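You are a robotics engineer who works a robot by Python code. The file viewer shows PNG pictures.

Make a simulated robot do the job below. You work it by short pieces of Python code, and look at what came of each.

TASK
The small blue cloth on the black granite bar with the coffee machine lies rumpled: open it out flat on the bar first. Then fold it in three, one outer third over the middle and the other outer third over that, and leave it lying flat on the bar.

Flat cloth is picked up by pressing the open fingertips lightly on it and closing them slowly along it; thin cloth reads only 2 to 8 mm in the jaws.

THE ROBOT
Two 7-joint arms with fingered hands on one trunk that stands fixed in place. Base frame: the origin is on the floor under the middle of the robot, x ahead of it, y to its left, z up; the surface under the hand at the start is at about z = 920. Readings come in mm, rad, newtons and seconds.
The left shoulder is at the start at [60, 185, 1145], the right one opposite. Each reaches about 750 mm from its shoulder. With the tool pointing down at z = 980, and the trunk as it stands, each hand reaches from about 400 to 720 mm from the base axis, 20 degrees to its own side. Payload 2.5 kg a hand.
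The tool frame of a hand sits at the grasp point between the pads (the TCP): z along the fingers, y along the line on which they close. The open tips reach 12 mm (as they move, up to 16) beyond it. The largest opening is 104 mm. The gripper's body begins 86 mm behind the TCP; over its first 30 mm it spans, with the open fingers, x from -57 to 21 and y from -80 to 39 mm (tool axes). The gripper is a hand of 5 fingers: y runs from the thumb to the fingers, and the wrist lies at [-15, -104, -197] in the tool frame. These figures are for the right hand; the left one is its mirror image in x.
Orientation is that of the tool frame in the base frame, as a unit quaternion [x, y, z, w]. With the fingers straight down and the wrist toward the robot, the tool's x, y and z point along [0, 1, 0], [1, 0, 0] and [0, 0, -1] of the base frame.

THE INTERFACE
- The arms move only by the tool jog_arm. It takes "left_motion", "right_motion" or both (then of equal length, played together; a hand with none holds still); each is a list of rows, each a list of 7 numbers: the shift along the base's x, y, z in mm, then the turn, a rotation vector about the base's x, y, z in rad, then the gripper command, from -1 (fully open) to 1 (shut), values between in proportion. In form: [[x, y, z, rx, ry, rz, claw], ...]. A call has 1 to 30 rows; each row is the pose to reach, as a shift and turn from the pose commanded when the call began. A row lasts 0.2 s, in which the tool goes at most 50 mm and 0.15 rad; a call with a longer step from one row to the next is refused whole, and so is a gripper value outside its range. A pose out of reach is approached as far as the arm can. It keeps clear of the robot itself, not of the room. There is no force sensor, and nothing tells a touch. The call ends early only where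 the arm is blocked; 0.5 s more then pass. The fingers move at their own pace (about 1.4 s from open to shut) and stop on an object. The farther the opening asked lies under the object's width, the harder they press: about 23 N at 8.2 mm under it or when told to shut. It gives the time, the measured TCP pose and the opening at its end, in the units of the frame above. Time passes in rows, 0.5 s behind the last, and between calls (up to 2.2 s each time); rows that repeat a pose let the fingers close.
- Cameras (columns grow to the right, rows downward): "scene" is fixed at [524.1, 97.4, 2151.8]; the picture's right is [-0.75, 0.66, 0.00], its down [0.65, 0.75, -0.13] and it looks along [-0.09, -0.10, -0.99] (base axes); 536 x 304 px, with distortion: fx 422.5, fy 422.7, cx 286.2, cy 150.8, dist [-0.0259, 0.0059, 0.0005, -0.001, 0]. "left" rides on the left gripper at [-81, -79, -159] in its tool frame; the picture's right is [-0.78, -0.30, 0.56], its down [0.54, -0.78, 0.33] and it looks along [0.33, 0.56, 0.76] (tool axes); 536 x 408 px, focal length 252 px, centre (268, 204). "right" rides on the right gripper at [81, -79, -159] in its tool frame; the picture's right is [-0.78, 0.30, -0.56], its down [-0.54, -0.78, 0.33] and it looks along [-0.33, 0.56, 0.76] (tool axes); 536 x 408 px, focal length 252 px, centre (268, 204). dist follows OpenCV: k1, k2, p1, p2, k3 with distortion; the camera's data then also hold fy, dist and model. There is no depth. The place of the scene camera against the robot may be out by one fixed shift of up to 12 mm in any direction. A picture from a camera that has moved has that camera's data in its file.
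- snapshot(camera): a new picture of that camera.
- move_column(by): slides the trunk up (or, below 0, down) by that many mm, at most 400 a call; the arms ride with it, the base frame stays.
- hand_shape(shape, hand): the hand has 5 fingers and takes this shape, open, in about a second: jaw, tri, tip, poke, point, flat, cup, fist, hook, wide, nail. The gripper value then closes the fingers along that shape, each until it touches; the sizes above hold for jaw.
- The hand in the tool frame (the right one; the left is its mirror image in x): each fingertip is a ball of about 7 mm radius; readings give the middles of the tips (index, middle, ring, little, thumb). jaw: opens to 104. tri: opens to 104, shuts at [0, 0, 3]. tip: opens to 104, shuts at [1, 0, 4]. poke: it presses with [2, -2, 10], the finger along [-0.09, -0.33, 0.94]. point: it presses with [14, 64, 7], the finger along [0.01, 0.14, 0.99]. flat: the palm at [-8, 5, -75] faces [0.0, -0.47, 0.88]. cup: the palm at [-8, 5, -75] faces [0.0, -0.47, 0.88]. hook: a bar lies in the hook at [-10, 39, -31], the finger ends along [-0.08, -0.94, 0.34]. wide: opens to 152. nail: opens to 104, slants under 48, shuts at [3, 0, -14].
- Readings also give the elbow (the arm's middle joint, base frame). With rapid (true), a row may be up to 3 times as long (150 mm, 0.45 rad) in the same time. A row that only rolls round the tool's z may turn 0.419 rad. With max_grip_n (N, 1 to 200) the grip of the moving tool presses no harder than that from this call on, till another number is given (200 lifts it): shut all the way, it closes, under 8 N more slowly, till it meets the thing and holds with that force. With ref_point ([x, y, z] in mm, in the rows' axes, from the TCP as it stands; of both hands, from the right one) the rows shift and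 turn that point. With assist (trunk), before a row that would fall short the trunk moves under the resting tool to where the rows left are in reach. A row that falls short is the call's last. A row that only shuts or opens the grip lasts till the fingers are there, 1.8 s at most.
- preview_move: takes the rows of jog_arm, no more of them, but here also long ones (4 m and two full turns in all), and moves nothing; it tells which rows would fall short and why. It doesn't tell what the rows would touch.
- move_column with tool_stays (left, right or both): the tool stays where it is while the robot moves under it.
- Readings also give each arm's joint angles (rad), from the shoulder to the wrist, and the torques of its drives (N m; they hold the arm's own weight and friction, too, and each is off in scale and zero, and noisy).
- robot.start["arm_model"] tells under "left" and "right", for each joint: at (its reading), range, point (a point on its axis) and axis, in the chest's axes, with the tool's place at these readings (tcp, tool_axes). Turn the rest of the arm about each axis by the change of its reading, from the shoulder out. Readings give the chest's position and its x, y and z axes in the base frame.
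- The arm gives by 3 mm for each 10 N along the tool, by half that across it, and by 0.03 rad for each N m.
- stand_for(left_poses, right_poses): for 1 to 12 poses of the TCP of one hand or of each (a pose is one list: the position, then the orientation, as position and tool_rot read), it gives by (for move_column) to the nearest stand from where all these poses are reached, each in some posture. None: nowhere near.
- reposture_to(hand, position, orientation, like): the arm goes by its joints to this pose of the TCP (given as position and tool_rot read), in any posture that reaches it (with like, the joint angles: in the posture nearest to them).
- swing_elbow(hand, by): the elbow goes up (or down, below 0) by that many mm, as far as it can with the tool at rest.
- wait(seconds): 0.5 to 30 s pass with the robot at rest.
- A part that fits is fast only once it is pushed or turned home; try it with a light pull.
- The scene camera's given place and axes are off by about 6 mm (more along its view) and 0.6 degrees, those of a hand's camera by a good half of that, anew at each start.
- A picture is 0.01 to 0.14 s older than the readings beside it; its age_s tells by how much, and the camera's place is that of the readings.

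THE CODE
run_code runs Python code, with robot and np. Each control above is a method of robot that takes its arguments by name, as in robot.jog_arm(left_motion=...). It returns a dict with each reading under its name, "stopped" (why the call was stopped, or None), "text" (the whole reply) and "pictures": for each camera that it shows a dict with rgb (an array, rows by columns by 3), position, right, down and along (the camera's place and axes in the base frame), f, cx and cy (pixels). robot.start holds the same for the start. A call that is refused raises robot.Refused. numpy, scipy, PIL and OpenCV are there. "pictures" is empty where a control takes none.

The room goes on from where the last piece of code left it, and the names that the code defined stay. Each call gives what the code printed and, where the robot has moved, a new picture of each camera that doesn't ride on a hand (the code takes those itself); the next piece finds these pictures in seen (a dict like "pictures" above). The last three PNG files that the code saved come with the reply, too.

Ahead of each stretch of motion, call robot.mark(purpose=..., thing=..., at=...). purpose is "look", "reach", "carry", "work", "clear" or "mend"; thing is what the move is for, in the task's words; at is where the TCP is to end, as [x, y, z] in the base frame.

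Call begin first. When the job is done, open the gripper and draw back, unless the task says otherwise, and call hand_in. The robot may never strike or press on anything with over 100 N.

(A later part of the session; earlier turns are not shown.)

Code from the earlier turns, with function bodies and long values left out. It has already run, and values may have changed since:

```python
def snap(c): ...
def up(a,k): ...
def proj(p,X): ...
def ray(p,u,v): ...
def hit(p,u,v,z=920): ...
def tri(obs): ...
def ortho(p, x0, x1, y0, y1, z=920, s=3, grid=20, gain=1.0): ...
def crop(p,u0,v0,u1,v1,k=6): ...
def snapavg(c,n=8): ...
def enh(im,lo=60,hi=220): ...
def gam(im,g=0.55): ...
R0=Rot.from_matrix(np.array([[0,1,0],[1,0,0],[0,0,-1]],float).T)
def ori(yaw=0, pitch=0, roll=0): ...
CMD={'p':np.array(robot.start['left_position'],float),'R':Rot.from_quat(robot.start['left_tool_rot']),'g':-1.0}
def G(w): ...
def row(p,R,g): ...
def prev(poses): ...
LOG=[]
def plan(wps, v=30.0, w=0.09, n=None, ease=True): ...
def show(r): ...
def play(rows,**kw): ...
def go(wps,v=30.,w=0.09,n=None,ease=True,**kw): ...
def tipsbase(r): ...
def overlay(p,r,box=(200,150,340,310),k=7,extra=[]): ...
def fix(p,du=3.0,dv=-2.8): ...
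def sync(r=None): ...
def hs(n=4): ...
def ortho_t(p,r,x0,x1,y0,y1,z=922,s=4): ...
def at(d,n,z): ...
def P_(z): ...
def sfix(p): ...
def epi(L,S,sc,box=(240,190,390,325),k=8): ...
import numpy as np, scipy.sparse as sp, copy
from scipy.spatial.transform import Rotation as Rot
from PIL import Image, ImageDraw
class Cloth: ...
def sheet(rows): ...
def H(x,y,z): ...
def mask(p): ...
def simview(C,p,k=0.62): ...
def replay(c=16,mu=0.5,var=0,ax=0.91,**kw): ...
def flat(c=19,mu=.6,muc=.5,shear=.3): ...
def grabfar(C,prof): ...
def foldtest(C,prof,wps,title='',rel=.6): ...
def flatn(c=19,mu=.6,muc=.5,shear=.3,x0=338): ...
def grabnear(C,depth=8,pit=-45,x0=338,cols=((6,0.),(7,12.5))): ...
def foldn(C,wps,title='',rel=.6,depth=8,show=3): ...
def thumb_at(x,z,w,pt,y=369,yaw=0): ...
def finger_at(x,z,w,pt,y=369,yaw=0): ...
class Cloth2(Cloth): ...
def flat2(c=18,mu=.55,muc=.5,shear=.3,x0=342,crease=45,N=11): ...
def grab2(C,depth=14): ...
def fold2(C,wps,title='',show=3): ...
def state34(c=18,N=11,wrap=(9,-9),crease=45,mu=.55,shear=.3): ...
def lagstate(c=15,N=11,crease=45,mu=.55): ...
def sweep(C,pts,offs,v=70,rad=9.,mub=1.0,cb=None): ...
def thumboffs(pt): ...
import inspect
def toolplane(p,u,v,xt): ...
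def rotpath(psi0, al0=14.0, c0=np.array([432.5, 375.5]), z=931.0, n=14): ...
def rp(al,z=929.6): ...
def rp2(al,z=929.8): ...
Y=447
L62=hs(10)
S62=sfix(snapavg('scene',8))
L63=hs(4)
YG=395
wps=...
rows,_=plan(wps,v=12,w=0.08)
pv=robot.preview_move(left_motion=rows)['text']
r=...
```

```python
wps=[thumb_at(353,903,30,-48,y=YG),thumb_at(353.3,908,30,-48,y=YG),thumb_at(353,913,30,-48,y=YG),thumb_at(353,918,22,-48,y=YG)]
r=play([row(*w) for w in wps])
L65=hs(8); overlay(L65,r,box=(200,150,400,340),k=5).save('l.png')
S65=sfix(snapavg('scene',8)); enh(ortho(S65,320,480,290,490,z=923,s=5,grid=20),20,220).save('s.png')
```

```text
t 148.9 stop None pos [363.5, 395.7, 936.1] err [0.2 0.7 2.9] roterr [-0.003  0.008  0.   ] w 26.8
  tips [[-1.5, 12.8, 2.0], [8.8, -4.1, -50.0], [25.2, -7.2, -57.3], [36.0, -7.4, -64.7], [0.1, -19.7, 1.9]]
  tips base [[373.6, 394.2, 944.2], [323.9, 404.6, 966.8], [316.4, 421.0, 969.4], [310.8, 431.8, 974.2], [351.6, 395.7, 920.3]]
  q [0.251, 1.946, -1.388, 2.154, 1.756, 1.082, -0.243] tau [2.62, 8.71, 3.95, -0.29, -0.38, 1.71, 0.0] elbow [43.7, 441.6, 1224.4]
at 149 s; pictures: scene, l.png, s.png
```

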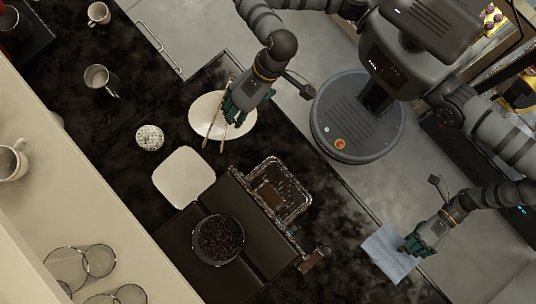

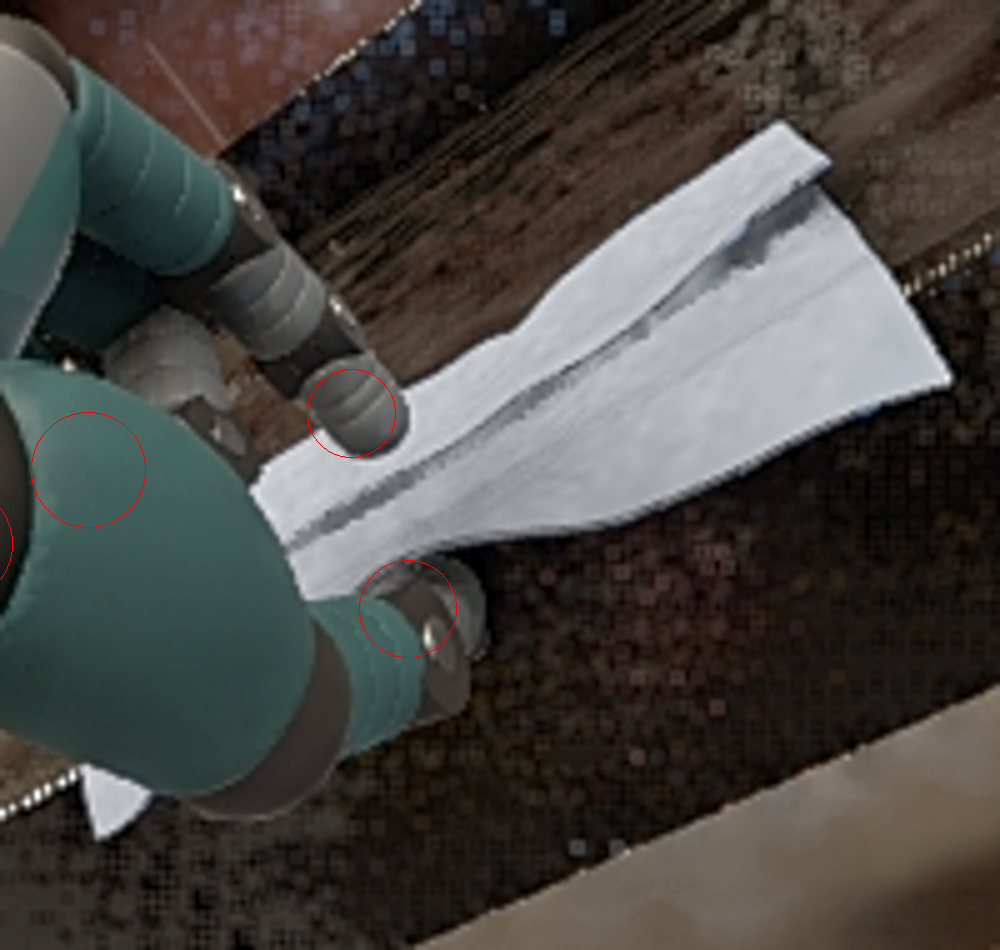

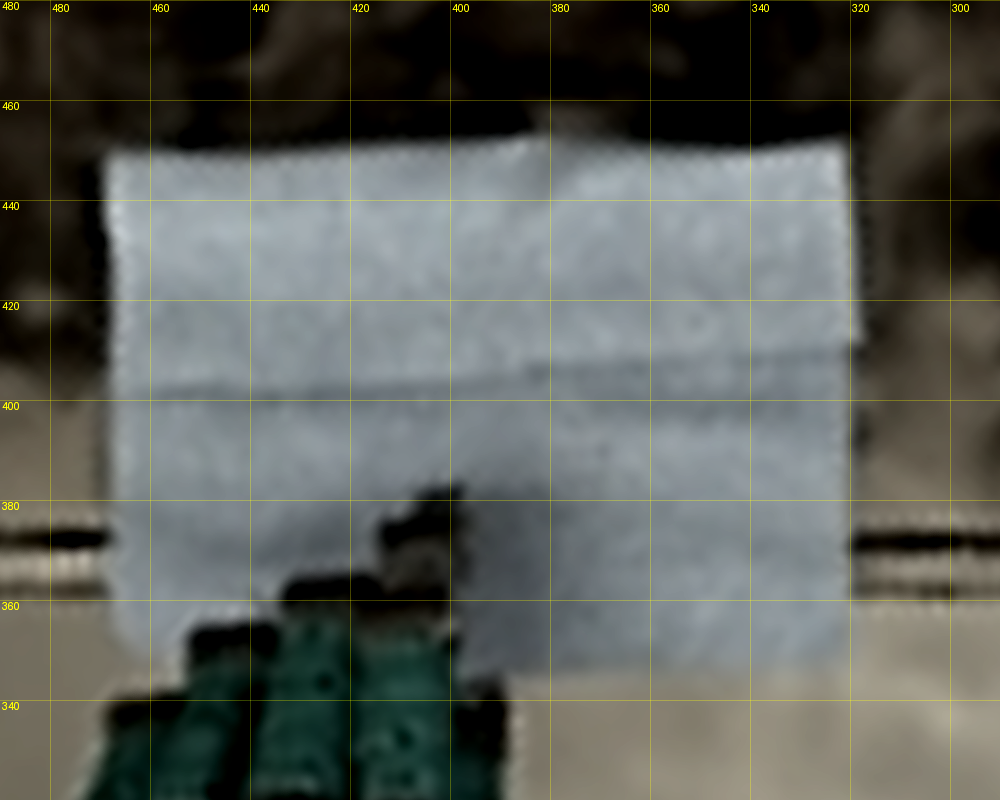

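```python
Rg=ori(0,-48)
rows=[row((359.3,YG,930.5),Rg,G(12)),row((356.2,YG,928),Rg,G(2)),row((356,YG,928),Rg,1),row((356.2,YG,928.3),Rg,1),row((358,YG,932),ori(0,-47),1),row((361,YG,937),ori(0,-44),1)]
r=play(rows,max_grip_n=10)
L66=hs(6); overlay(L66,r,box=(200,150,400,340),k=5).save('l.png')
S66=sfix(snapavg('scene',8)); enh(ortho(S66,320,480,290,490,z=923,s=5,grid=20),20,220).save('s.png')
```

```text
t 151.3 stop None pos [359.4, 396.2, 939.1] err [-1.6  1.2  2.1] roterr [-0.004  0.003  0.002] w 0.1
  tips [[-2.2, 2.1, 4.3], [8.8, -4.1, -50.0], [25.2, -7.2, -57.3], [36.0, -7.4, -64.7], [-0.5, -11.5, 4.1]]
  tips base [[363.9, 394.0, 937.5], [321.8, 405.1, 972.3], [314.5, 421.5, 975.3], [309.2, 432.3, 980.5], [353.9, 395.7, 928.2]]
  q [0.25, 2.011, -1.36, 2.192, 1.787, 1.002, -0.223] tau [3.04, 8.02, 4.13, -0.5, -0.05, 1.24, -0.09] elbow [40.4, 439.4, 1240.4]
at 152 s; pictures: scene, l.png, s.png
```

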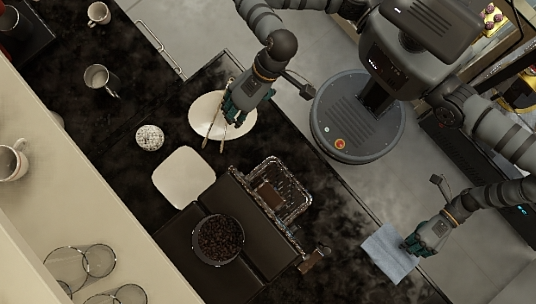

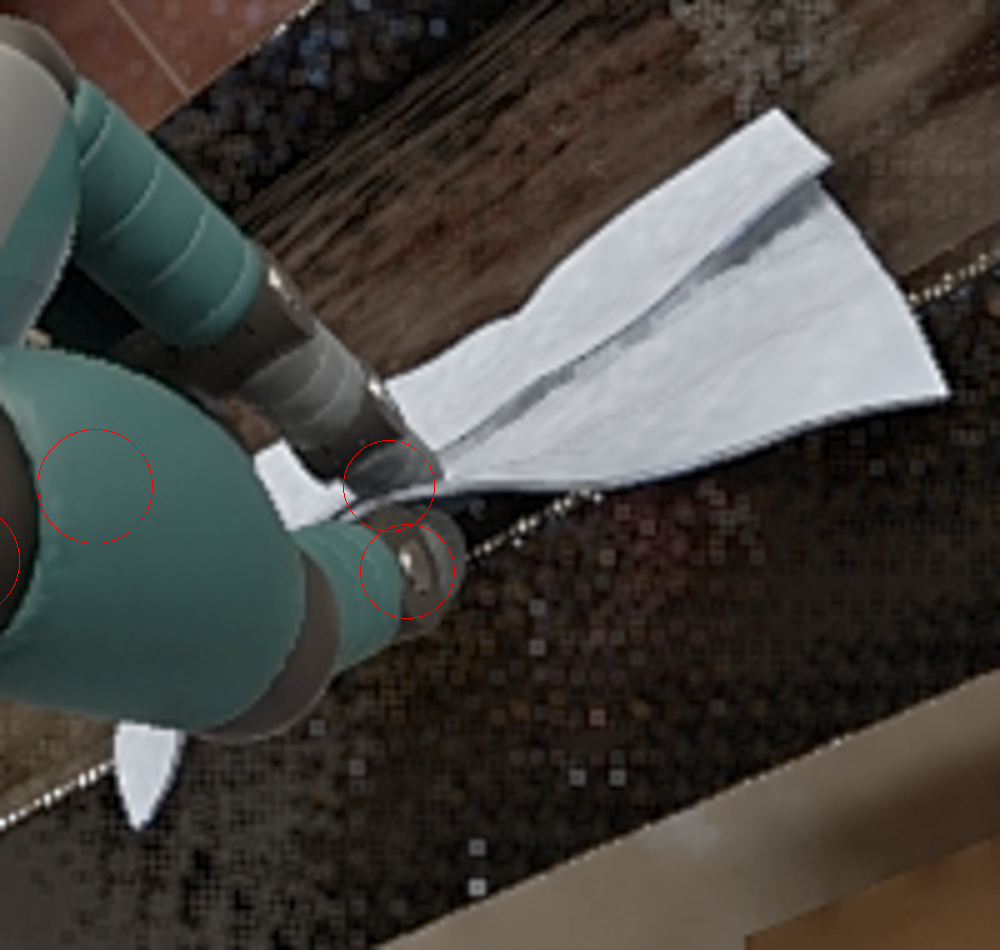

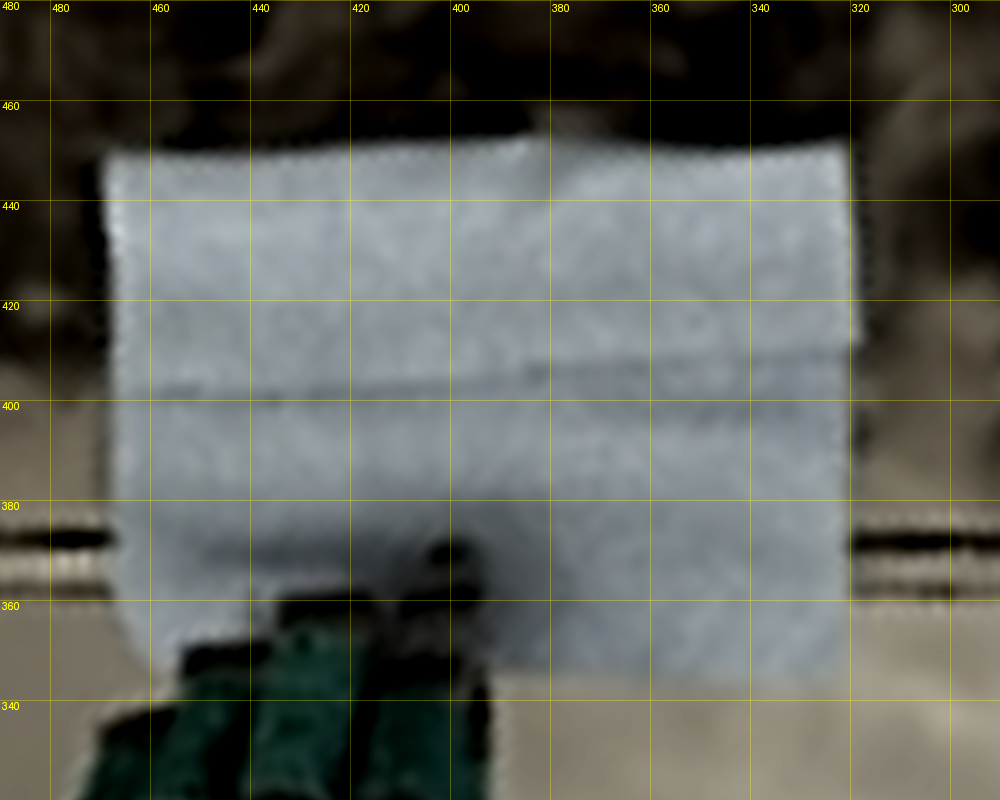

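```python
robot.mark(purpose='work',thing="blue cloth: fold the other outer third over",at=[434,395,941])
def pin(x,z,pt,y=YG,yaw=0,g=1):
    R=ori(yaw,pt); return (np.array([x,y,z])-R.apply([0,-4.7,4.2]),R,g)
r=go([pin(368,945,-34),pin(381,955,-20),pin(397,959,-5)],v=10,w=0.11)
L67=hs(6); gam(crop(L67,170,130,470,380,4),0.8).save('l.png')
S67=sfix(snapavg('scene',8)); enh(ortho(S67,320,480,290,490,z=923,s=5,grid=20),20,220).save('s.png')
```

```text
t 153.6 stop None pos [402.4, 394.1, 964.2] err [ 1.1 -0.9  0.6] roterr [-0.004 -0.002  0.004] w 0.1
  tips [[-2.5, 2.3, 3.3], [9.2, -3.2, -58.3], [24.9, -4.3, -65.5], [37.0, -4.7, -71.7], [3.3, -8.1, 3.3]]
  tips base [[405.0, 391.6, 961.1], [394.0, 403.5, 1021.9], [392.2, 419.2, 1028.9], [391.2, 431.4, 1035.0], [394.6, 397.4, 960.2]]
  q [-0.033, 2.313, -0.576, 2.028, 2.243, -0.08, -0.065] tau [4.51, 7.77, 3.47, -2.6, 0.08, 0.87, 0.0] elbow [84.8, 391.8, 1321.0]
at 155 s; pictures: scene, l.png, s.png
```

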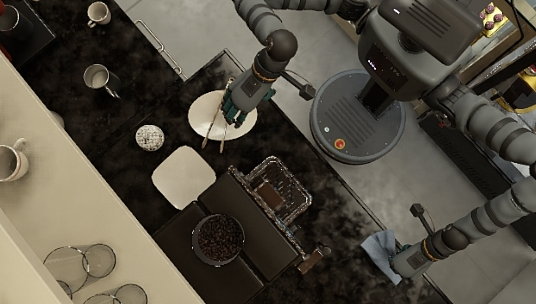

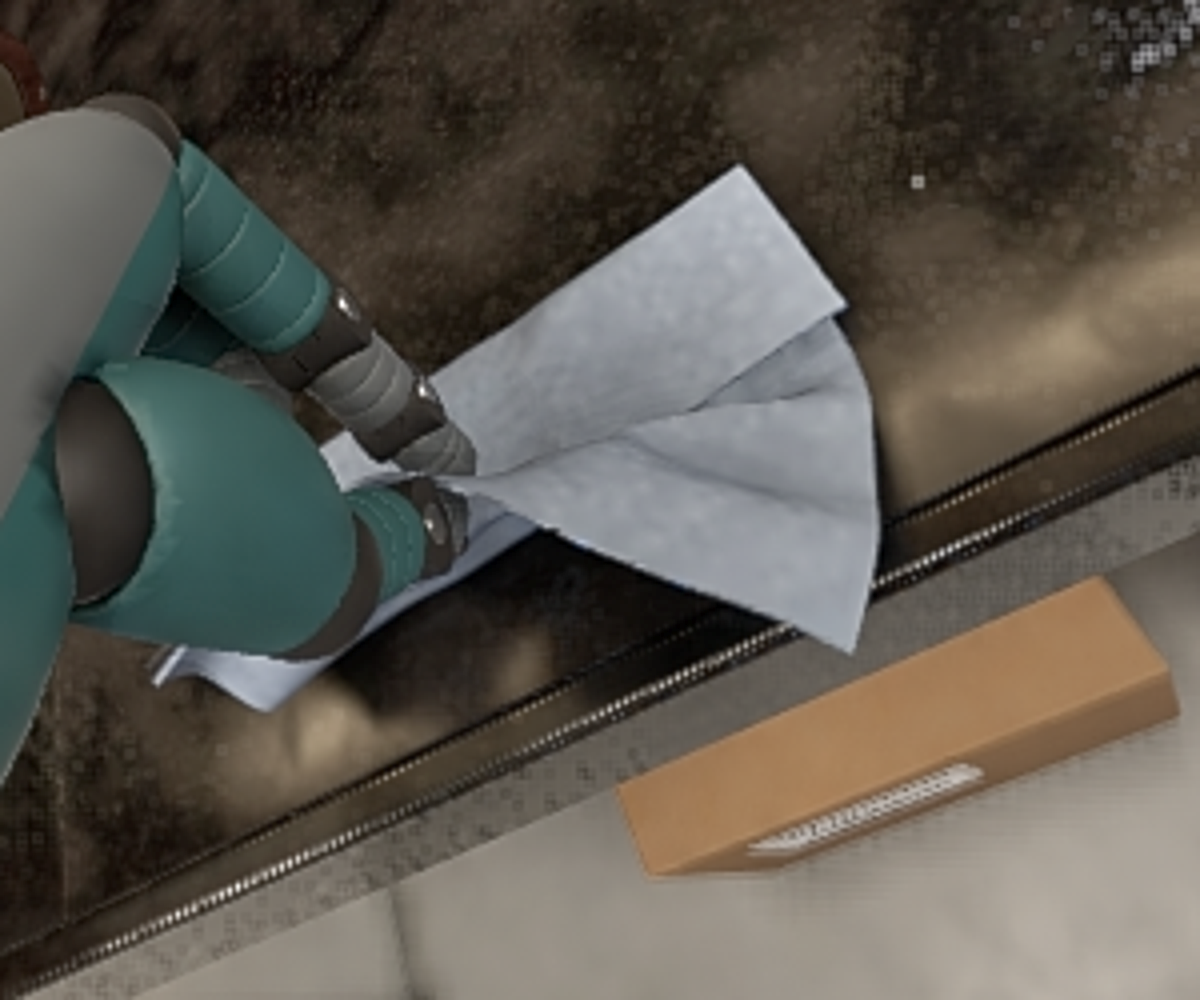

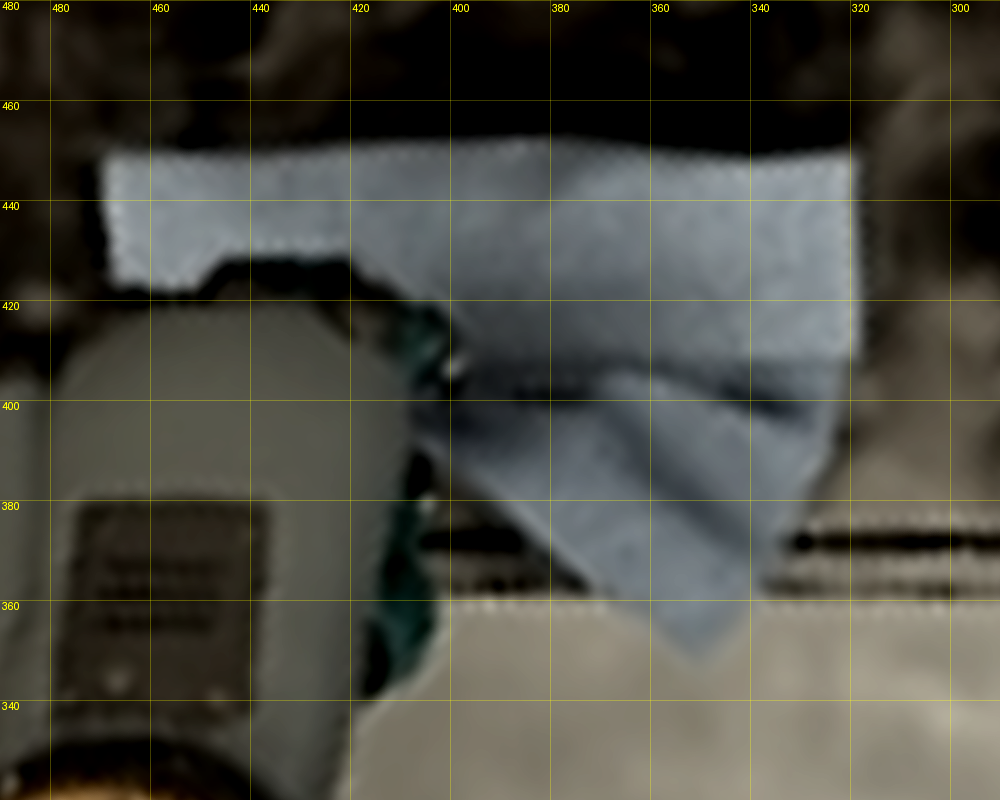

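```python
import types
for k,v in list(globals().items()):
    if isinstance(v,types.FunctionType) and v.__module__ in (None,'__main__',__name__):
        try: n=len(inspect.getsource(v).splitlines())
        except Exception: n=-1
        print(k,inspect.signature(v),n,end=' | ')
print()
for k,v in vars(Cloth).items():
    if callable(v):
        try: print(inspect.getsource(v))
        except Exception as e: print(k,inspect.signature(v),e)
```

```text
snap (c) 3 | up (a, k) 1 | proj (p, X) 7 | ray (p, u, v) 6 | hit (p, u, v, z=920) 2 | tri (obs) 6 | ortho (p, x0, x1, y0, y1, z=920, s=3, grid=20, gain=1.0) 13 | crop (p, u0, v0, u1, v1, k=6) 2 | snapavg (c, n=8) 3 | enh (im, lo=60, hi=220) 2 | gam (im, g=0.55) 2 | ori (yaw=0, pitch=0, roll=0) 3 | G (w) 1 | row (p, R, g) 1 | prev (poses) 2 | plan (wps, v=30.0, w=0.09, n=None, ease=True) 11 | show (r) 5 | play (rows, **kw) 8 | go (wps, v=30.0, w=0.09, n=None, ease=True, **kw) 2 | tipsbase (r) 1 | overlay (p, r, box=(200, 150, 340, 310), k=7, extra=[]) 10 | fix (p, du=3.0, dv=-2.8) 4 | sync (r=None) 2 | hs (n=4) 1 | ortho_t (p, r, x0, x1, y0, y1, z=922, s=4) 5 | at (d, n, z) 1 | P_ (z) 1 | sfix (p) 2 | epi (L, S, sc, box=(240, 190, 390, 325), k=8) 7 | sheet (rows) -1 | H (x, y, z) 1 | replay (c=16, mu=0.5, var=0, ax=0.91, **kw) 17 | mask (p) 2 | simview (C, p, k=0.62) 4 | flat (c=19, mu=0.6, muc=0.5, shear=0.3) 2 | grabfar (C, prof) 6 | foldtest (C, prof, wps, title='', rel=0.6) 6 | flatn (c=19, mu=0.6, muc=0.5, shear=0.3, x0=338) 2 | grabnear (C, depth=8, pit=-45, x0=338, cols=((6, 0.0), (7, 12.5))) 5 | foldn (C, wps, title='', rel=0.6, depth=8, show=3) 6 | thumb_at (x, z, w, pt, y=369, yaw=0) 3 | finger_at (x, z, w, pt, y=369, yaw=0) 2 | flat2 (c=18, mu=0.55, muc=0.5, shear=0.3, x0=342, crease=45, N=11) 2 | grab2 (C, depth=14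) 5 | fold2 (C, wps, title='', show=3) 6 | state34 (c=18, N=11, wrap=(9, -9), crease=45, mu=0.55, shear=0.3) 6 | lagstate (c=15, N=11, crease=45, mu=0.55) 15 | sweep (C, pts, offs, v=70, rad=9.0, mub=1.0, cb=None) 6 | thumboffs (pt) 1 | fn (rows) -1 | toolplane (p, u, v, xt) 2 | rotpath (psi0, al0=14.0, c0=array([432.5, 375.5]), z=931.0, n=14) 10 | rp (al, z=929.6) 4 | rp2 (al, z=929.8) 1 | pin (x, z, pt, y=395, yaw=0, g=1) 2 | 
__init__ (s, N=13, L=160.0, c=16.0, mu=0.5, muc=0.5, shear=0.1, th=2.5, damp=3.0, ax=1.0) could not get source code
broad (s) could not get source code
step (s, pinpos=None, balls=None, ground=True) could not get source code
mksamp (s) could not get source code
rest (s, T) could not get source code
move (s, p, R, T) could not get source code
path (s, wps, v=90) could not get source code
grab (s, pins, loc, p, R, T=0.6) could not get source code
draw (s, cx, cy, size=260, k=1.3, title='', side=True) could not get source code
at 155 s; pictures: none, as the robot has not moved
```

```python
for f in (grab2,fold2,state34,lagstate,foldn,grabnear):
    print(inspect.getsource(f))
C=flat2(crease=0); print({k:(v.shape if hasattr(v,'shape') else v) for k,v in vars(C).items()})
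import dis
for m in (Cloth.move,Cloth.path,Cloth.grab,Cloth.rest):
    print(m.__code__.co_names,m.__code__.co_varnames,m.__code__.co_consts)
```

```text
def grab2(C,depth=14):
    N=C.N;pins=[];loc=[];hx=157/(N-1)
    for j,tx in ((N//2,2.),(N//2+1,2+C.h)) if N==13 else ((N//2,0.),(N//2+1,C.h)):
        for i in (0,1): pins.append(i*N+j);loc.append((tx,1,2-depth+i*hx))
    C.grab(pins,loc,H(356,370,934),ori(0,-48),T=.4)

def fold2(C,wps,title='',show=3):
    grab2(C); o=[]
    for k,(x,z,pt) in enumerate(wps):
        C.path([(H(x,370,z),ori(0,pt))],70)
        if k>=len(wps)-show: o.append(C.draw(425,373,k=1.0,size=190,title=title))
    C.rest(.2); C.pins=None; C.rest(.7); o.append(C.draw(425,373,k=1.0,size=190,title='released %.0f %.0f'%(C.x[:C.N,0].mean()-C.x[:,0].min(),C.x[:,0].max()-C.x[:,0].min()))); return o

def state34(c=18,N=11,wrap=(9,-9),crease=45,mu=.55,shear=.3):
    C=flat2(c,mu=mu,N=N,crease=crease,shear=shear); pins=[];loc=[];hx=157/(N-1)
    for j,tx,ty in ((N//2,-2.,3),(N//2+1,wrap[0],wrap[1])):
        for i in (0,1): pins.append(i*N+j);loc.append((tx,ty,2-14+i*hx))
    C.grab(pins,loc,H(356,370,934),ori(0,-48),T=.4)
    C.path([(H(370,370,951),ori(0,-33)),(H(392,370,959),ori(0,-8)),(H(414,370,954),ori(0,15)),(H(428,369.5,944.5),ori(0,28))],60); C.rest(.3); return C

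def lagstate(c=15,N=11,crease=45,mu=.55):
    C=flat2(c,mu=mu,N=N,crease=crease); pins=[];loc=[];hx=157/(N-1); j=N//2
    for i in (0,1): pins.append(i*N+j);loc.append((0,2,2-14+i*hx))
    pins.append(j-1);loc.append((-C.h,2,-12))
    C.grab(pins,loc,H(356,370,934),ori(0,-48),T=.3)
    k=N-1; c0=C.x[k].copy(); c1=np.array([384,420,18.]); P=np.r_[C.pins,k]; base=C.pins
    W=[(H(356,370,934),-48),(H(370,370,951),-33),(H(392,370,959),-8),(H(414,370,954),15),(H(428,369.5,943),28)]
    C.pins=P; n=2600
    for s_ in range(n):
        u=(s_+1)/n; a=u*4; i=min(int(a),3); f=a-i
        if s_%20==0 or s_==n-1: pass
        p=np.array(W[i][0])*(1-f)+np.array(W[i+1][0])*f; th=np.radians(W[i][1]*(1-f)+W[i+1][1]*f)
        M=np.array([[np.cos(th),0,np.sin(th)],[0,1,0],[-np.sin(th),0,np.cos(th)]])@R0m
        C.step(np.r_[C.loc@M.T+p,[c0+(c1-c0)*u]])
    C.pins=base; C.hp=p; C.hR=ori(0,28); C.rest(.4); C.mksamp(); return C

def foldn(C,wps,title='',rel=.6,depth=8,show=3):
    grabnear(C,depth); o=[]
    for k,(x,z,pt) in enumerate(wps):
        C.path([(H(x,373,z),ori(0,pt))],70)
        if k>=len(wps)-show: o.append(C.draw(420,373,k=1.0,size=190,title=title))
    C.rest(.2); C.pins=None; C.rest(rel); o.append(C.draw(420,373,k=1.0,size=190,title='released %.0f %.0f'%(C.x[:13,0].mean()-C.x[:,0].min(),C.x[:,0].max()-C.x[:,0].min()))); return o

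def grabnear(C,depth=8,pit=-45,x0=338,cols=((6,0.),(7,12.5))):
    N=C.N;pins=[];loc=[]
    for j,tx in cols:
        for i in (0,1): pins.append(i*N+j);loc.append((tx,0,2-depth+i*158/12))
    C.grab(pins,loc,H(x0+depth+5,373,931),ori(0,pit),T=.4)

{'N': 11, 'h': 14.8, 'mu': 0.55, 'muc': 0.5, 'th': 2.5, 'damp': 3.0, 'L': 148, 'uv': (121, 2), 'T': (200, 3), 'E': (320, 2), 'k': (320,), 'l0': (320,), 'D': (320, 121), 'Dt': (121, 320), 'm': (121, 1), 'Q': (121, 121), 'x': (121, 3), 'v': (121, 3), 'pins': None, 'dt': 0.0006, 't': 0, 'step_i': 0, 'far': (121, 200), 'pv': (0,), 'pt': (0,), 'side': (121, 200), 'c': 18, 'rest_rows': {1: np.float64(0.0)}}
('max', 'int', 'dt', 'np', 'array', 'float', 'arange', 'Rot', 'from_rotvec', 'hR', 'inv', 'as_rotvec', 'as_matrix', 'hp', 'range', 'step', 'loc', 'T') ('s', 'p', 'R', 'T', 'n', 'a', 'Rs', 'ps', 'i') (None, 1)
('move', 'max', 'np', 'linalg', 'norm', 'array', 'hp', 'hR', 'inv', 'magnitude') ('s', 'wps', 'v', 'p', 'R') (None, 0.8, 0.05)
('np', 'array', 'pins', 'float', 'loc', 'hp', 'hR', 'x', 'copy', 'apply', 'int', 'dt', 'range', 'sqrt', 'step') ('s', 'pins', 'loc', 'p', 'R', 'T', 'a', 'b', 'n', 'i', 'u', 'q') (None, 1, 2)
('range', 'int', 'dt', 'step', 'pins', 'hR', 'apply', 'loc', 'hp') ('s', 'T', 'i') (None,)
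at 155 s; pictures: none, as the robot has not moved
```

```python
import copy,time
def mk(c=18,mu=.55,shear=.3,tw=-29,cols=(5,6),depth=11):
    C=Cloth2(N=11,c=c,mu=mu,muc=.6,shear=shear,L=148,ax=157/148); C.c=c; C.rest_rows={}; C.x+=[345,319,0]
    N=11; pins=[];loc=[]
    for j in cols:
        for i in (0,1): pins.append(i*N+j); loc.append((319+14.8*j-395,0,-depth+i*15.7))
    C.grab(pins,loc,H(358,395,930),ori(0,-50),T=.3)
    Rt=lambda f: Rot.from_euler('z',-tw*f,degrees=True)
    C.path([(H(368,395,946),ori(0,-34)*Rt(.4)),(H(381,395,956),ori(0,-20)*Rt(.7)),(H(399.5,394.5,960.5),ori(0,-5)*Rt(1))],60); C.rest(.4)
    return C
t0=time.time()
ims=[]
for kw in (dict(),dict(cols=(4,5)),dict(c=15),dict(c=15,cols=(4,5))):
    C=mk(**kw); print(kw,np.round(C.x[0]+[0,0,921.5]),np.round(C.x[10]+[0,0,921.5]),round(time.time()-t0,1)); ims.append(simview(C,L67))
W=Image.new('RGB',(672,516)); [W.paste(im,((i%2)*336,(i//2)*258)) for i,im in enumerate(ims)]; W.resize((1344,1032)).save('l.png')
X,e=tri([(L67,170+851/4-.5,130+653/4-.5),(S67,*proj(S67,np.array([347,351,923.]))[0])]); print(X,e)
```

```text
{} [370. 324. 968.] [408. 465. 974.] 1.4
{'cols': (4, 5)} [368. 325. 968.] [375. 464. 969.] 2.7
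{'c': 15} [365. 326. 964.] [415. 464. 971.] 4.1
{'c': 15, 'cols': (4, 5)} [368. 325. 967.] [364. 459. 964.] 5.4
[349.70615705 344.69030577 941.81021038] [array([-3.9,  1.1]), array([-0.5, -0.7])]
at 155 s; pictures: l.png
```

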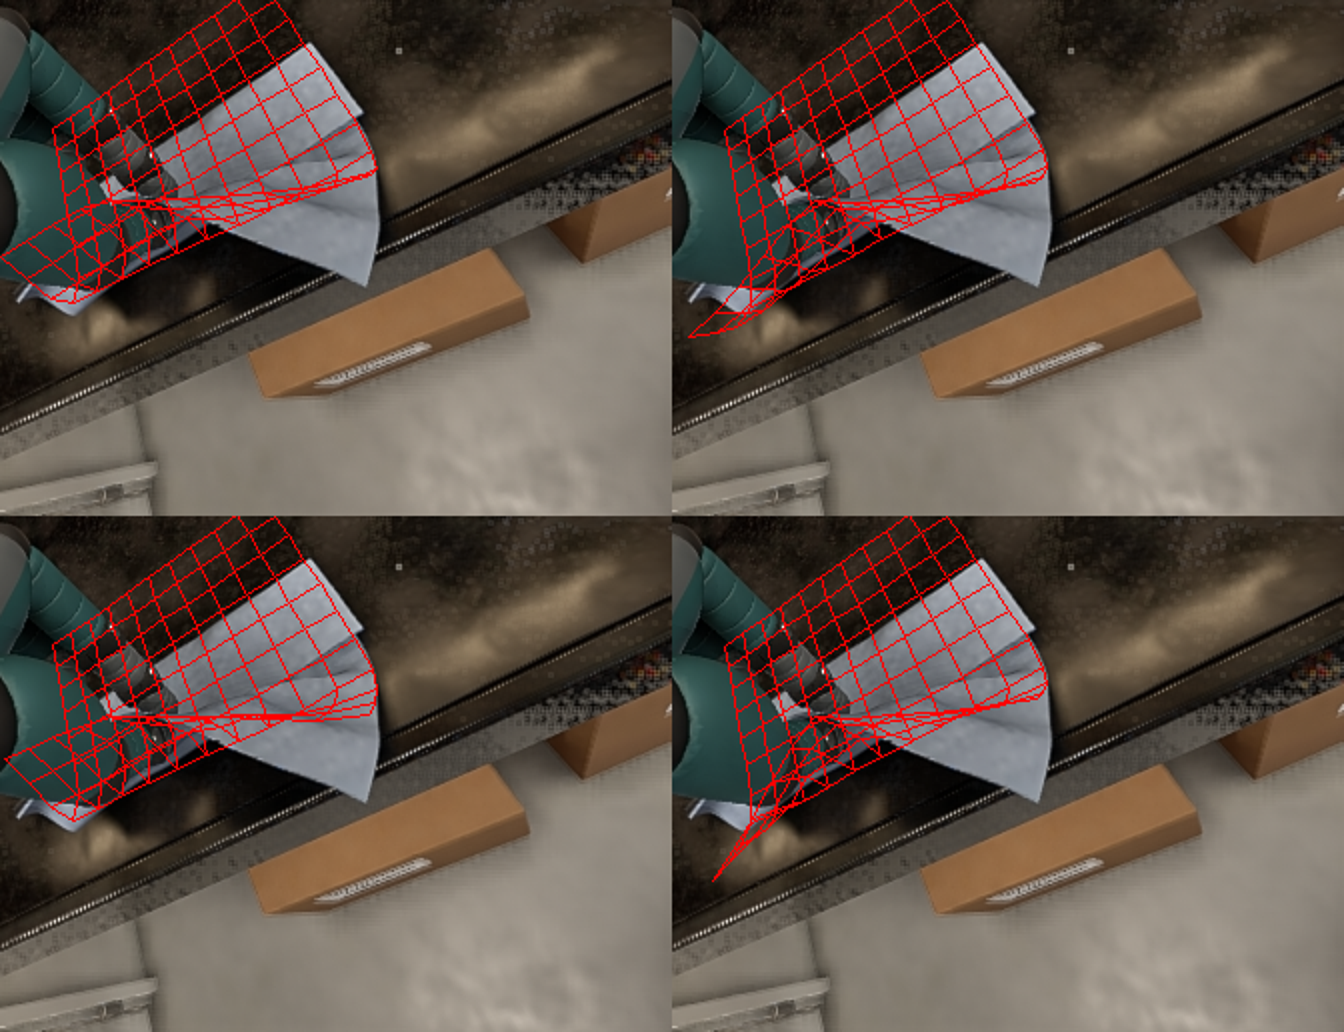

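```python
def ori2(psi,p): return Rot.from_euler('y',p,degrees=True)*Rot.from_euler('z',psi,degrees=True)*R0
def pin2(x,z,pt,psi,y=YG,g=1,off=(0.3,-3,3.5)):
    R=ori2(psi,pt); return (np.array([x,y,z])-R.apply(off),R,g)
r=go([pin2(401,965,-3,30)],v=10,w=0.115,max_grip_n=4)
L68=hs(6); gam(crop(L68,130,110,430,380,4),0.8).save('l.png')
S68=sfix(snapavg('scene',8)); enh(ortho(S68,320,480,290,490,z=923,s=5,grid=20),20,220).save('s.png')
```

```text
t 157.6 stop None pos [404.6, 396.5, 969.6] err [1.  0.3 1. ] roterr [ 0.004 -0.005  0.002] w 0.1
  tips [[-1.9, 0.6, 2.2], [9.5, -3.6, -55.5], [24.6, -5.3, -62.0], [36.3, -6.2, -68.1], [4.3, -10.0, 3.9]]
  tips base [[406.2, 395.2, 967.5], [393.5, 402.7, 1024.6], [384.1, 414.9, 1030.6], [377.1, 424.5, 1036.3], [394.0, 395.2, 965.1]]
  q [0.178, 1.946, -0.353, 2.136, 1.105, -0.909, 1.309] tau [4.11, 7.21, 5.02, -1.97, -0.52, 0.27, -0.07] elbow [61.2, 437.9, 1238.0]
at 158 s; pictures: scene, l.png, s.png
```

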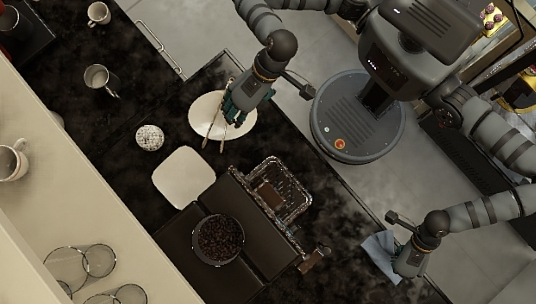

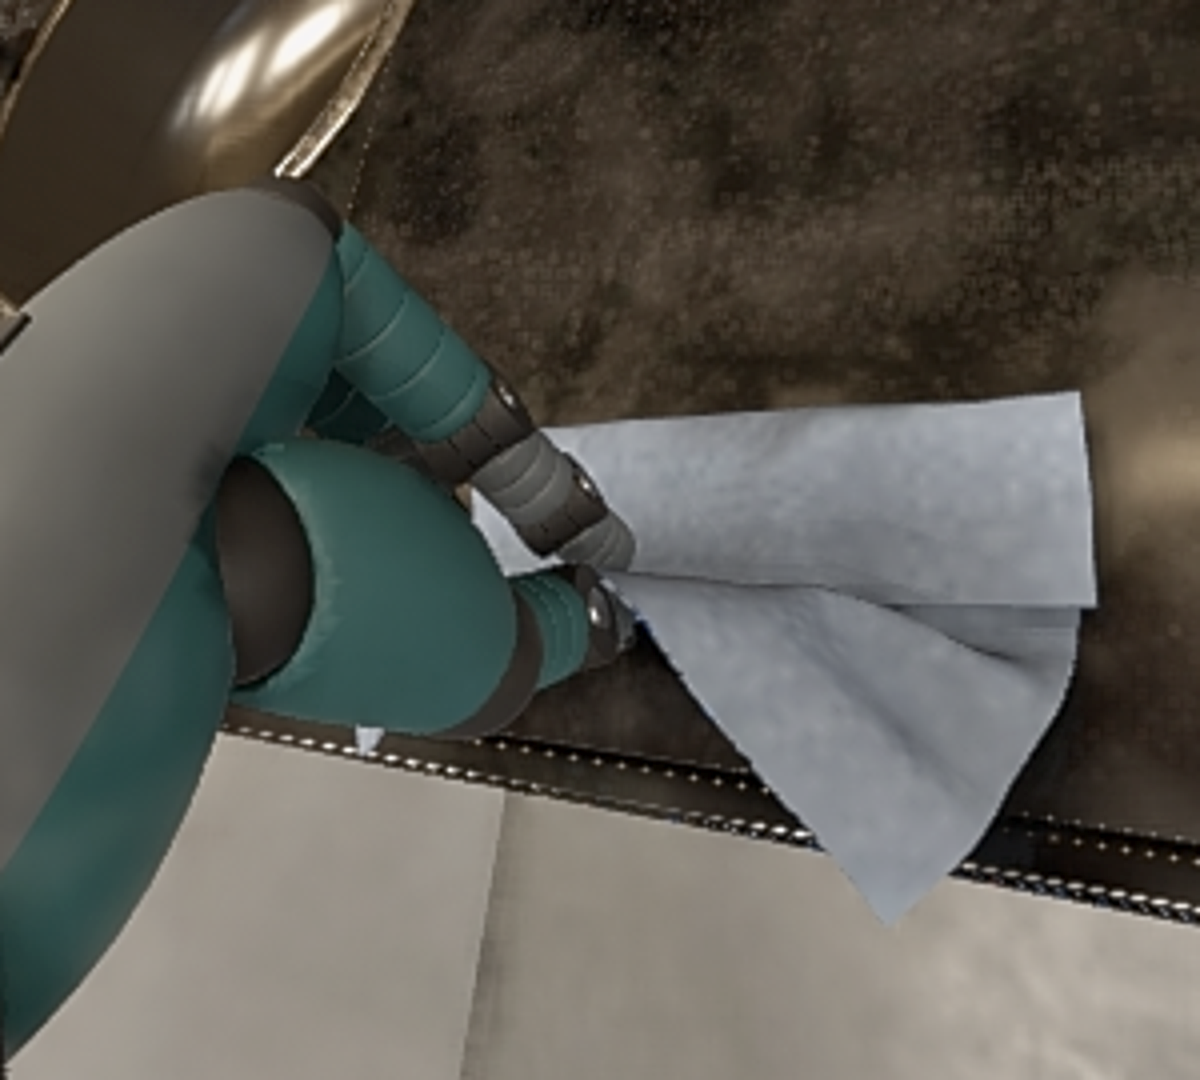

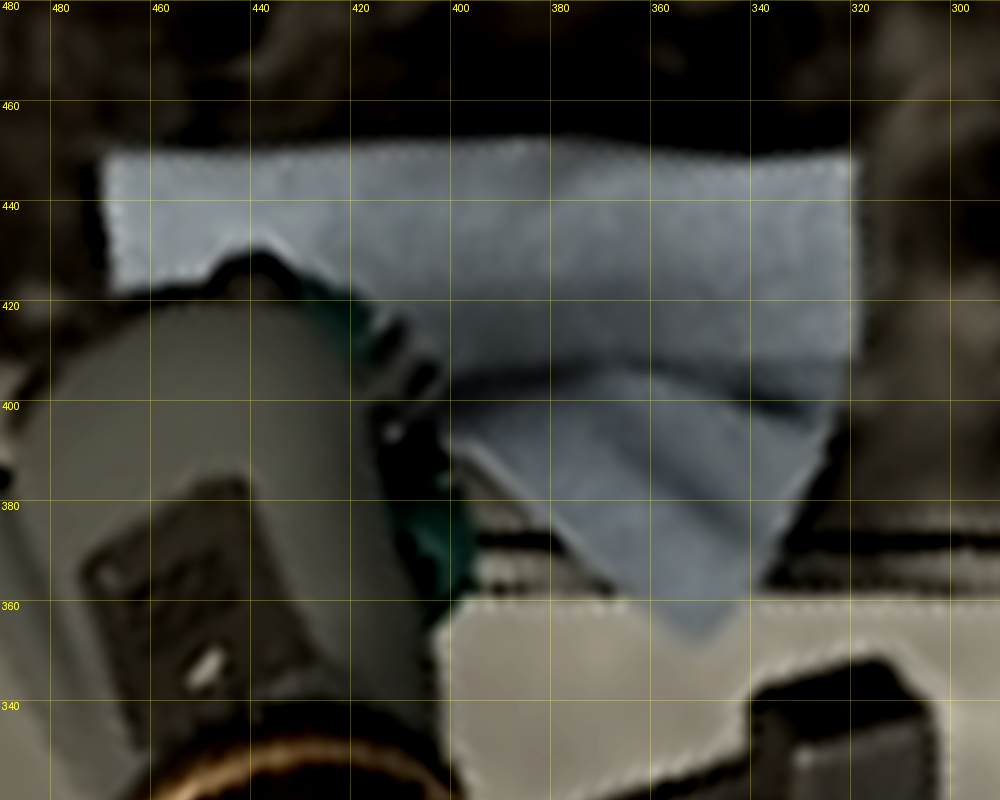

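```python
def onsphere(p,u,v,c,rad):
    d=ray(p,u,v); o=p['position']-np.array(c); b=o@d; q=b*b-(o@o-rad**2)
    return [np.round(p['position']+d*(-b+s*np.sqrt(max(q,0))),1) for s in (-1,1)],q>0
print('left corner L67',onsphere(L67,170+158/4-.5,130+685/4-.5,(399,394,971),71))
print('left fold end L67',hit(L67,170+265/4-.5,130+711/4-.5,924))
print('left corner L68',onsphere(L68,130+368/4-.5,110+752/4-.5,(400,395,977),71))
print('right corner L68',onsphere(L68,130+888/4-.5,110+924/4-.5,(400,395,977),75))
for nm,(a,b),(x,y) in [('corner',(888,924),(350,350)),('ridge kink',(830,590),(406,366)),('ridge end',(1035,668),(396,327))]:
    print(nm,tri([(L68,130+a/4-.5,110+b/4-.5),(S68,*proj(S68,np.array([x,y,923.]))[0])]))
print(L68['position'],L67['position'])
gam(crop(L68,215,210,345,310,9),0.8).save('l.png'); gam(crop(L67,195,215,325,315,9),0.8).save('r.png')
```

```text
left corner L67 ([array([ 357.6,  401.1, 1028.3]), array([390.1, 464.3, 966.5])], np.True_)
left fold end L67 [392.46450649 473.4824615  924.        ]
left corner L68 ([array([ 364.6,  375.2, 1035.3]), array([361.4, 451.2, 957.2])], np.True_)
right corner L68 ([array([353.4, 336.8, 963.4]), array([353.4, 336.8, 963.4])], np.False_)
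corner (array([349.0069312 , 351.31397631, 916.18388211]), [array([-0.1,  0.1]), array([-0., -0.])])
ridge kink (array([407.19273725, 363.59339053, 928.24823183]), [array([-1.6,  0.6]), array([-0.5, -0.2])])
ridge end (array([396.35192115, 325.50902923, 926.01144776]), [array([-1.4, -0.1]), array([-0.2, -0.2])])
[ 368.4  286.7 1126.2] [ 312.5  313.2 1114.3]
at 158 s; pictures: l.png, r.png
```

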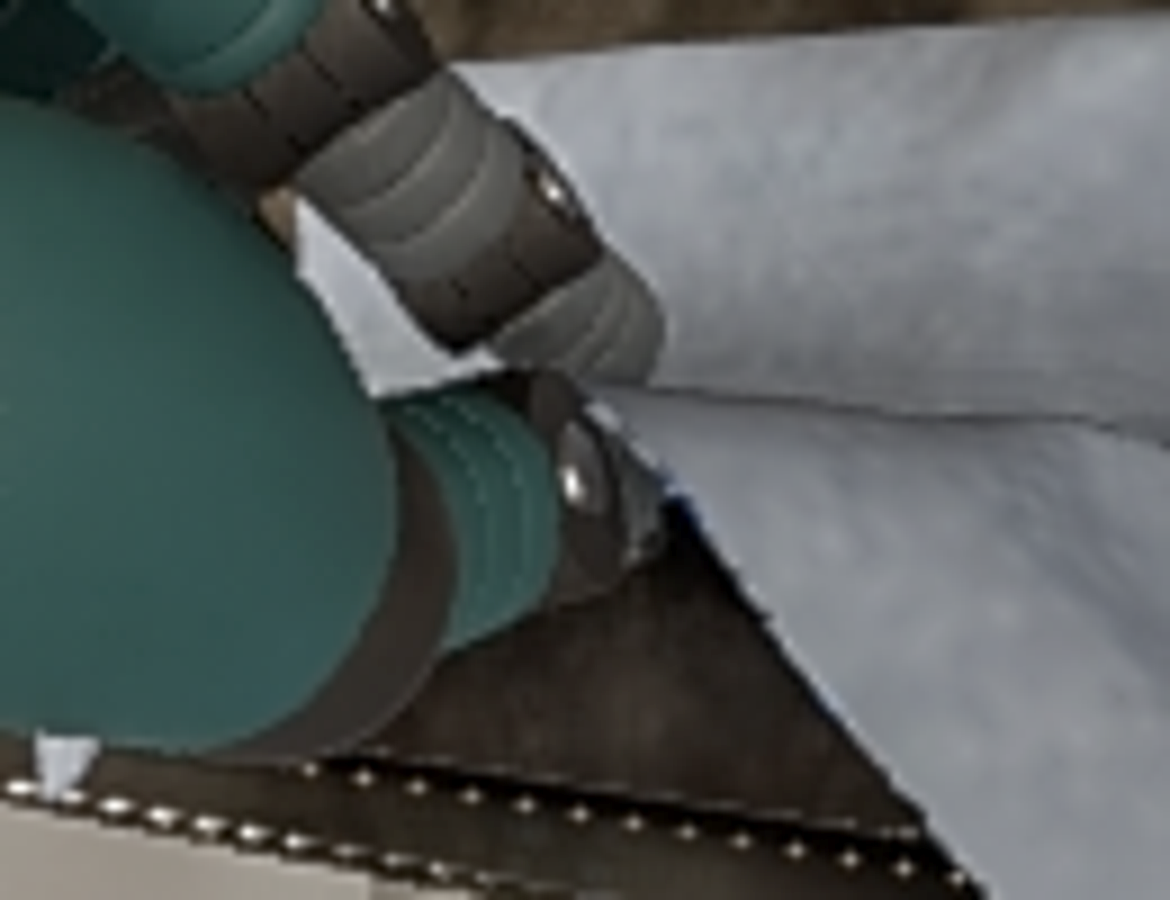

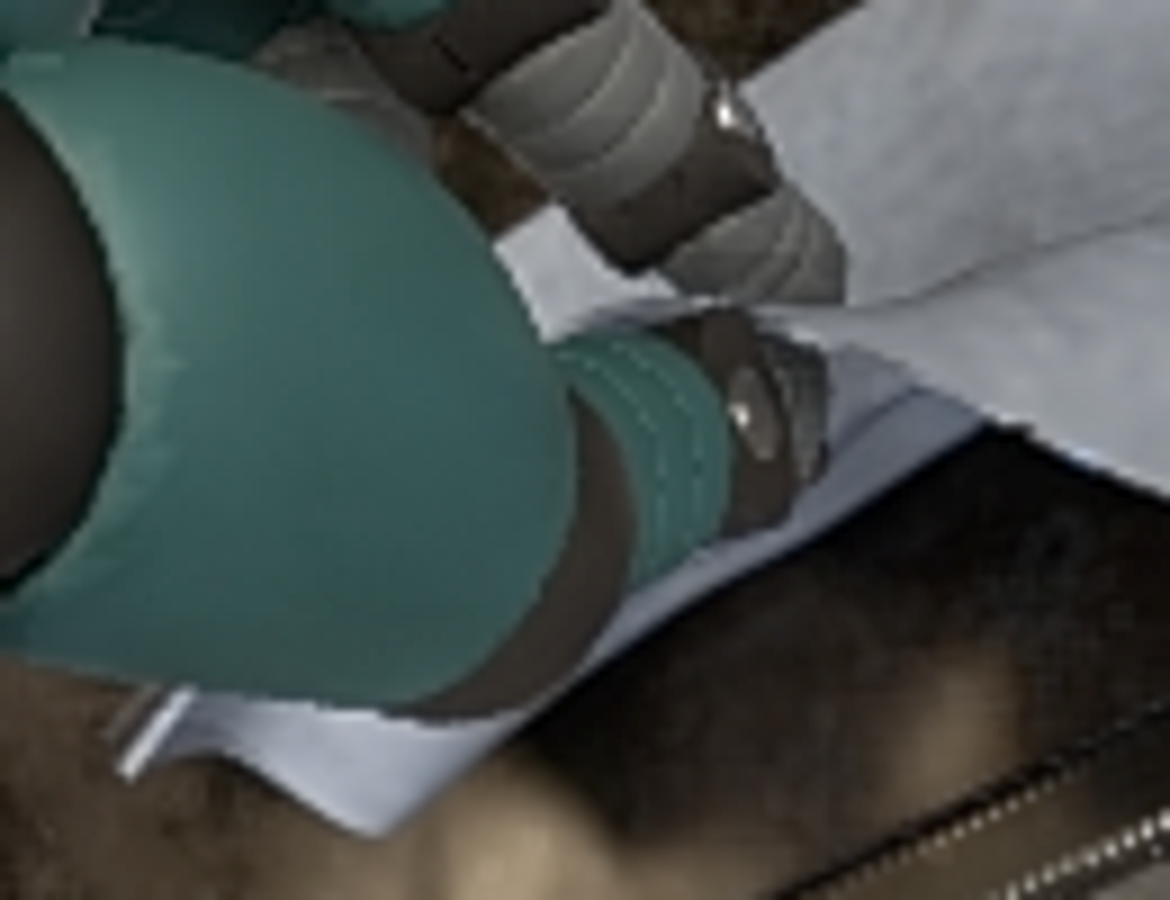

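```python
r=go([pin2(404,963,-1,8),pin2(414,958,10,-4),pin2(423,950,20,-4),pin2(428,942,26,-4)],v=9,w=0.11)
L69=hs(8); gam(crop(L69,170,110,470,380,4),0.8).save('l.png'); ortho_t(L69,r,330,480,290,490,z=923,s=5).save('r.png')
S69=sfix(snapavg('scene',8)); enh(ortho(S69,330,480,290,490,z=923,s=5,grid=20),20,220).save('s.png')
```

```text
t 160.4 stop None pos [432.8, 394.3, 943.8] err [ 0.6 -0.2 -0. ] roterr [ 0.005 -0.003  0.001] w 0.1
  tips [[-1.9, 0.6, 2.2], [9.5, -3.6, -55.5], [24.6, -5.3, -62.0], [36.3, -6.2, -68.1], [4.3, -10.0, 3.9]]
  tips base [[432.3, 392.4, 941.6], [454.4, 403.8, 995.1], [456.6, 419.0, 1001.3], [459.2, 430.7, 1006.8], [422.4, 399.3, 944.5]]
  q [-0.747, 2.149, 0.365, 1.388, 2.128, -1.031, -0.035] tau [7.61, 5.17, 4.64, -3.04, 0.13, 0.2, -0.08] elbow [177.9, 407.2, 1245.7]
at 161 s; pictures: scene, l.png, r.png, s.png
```

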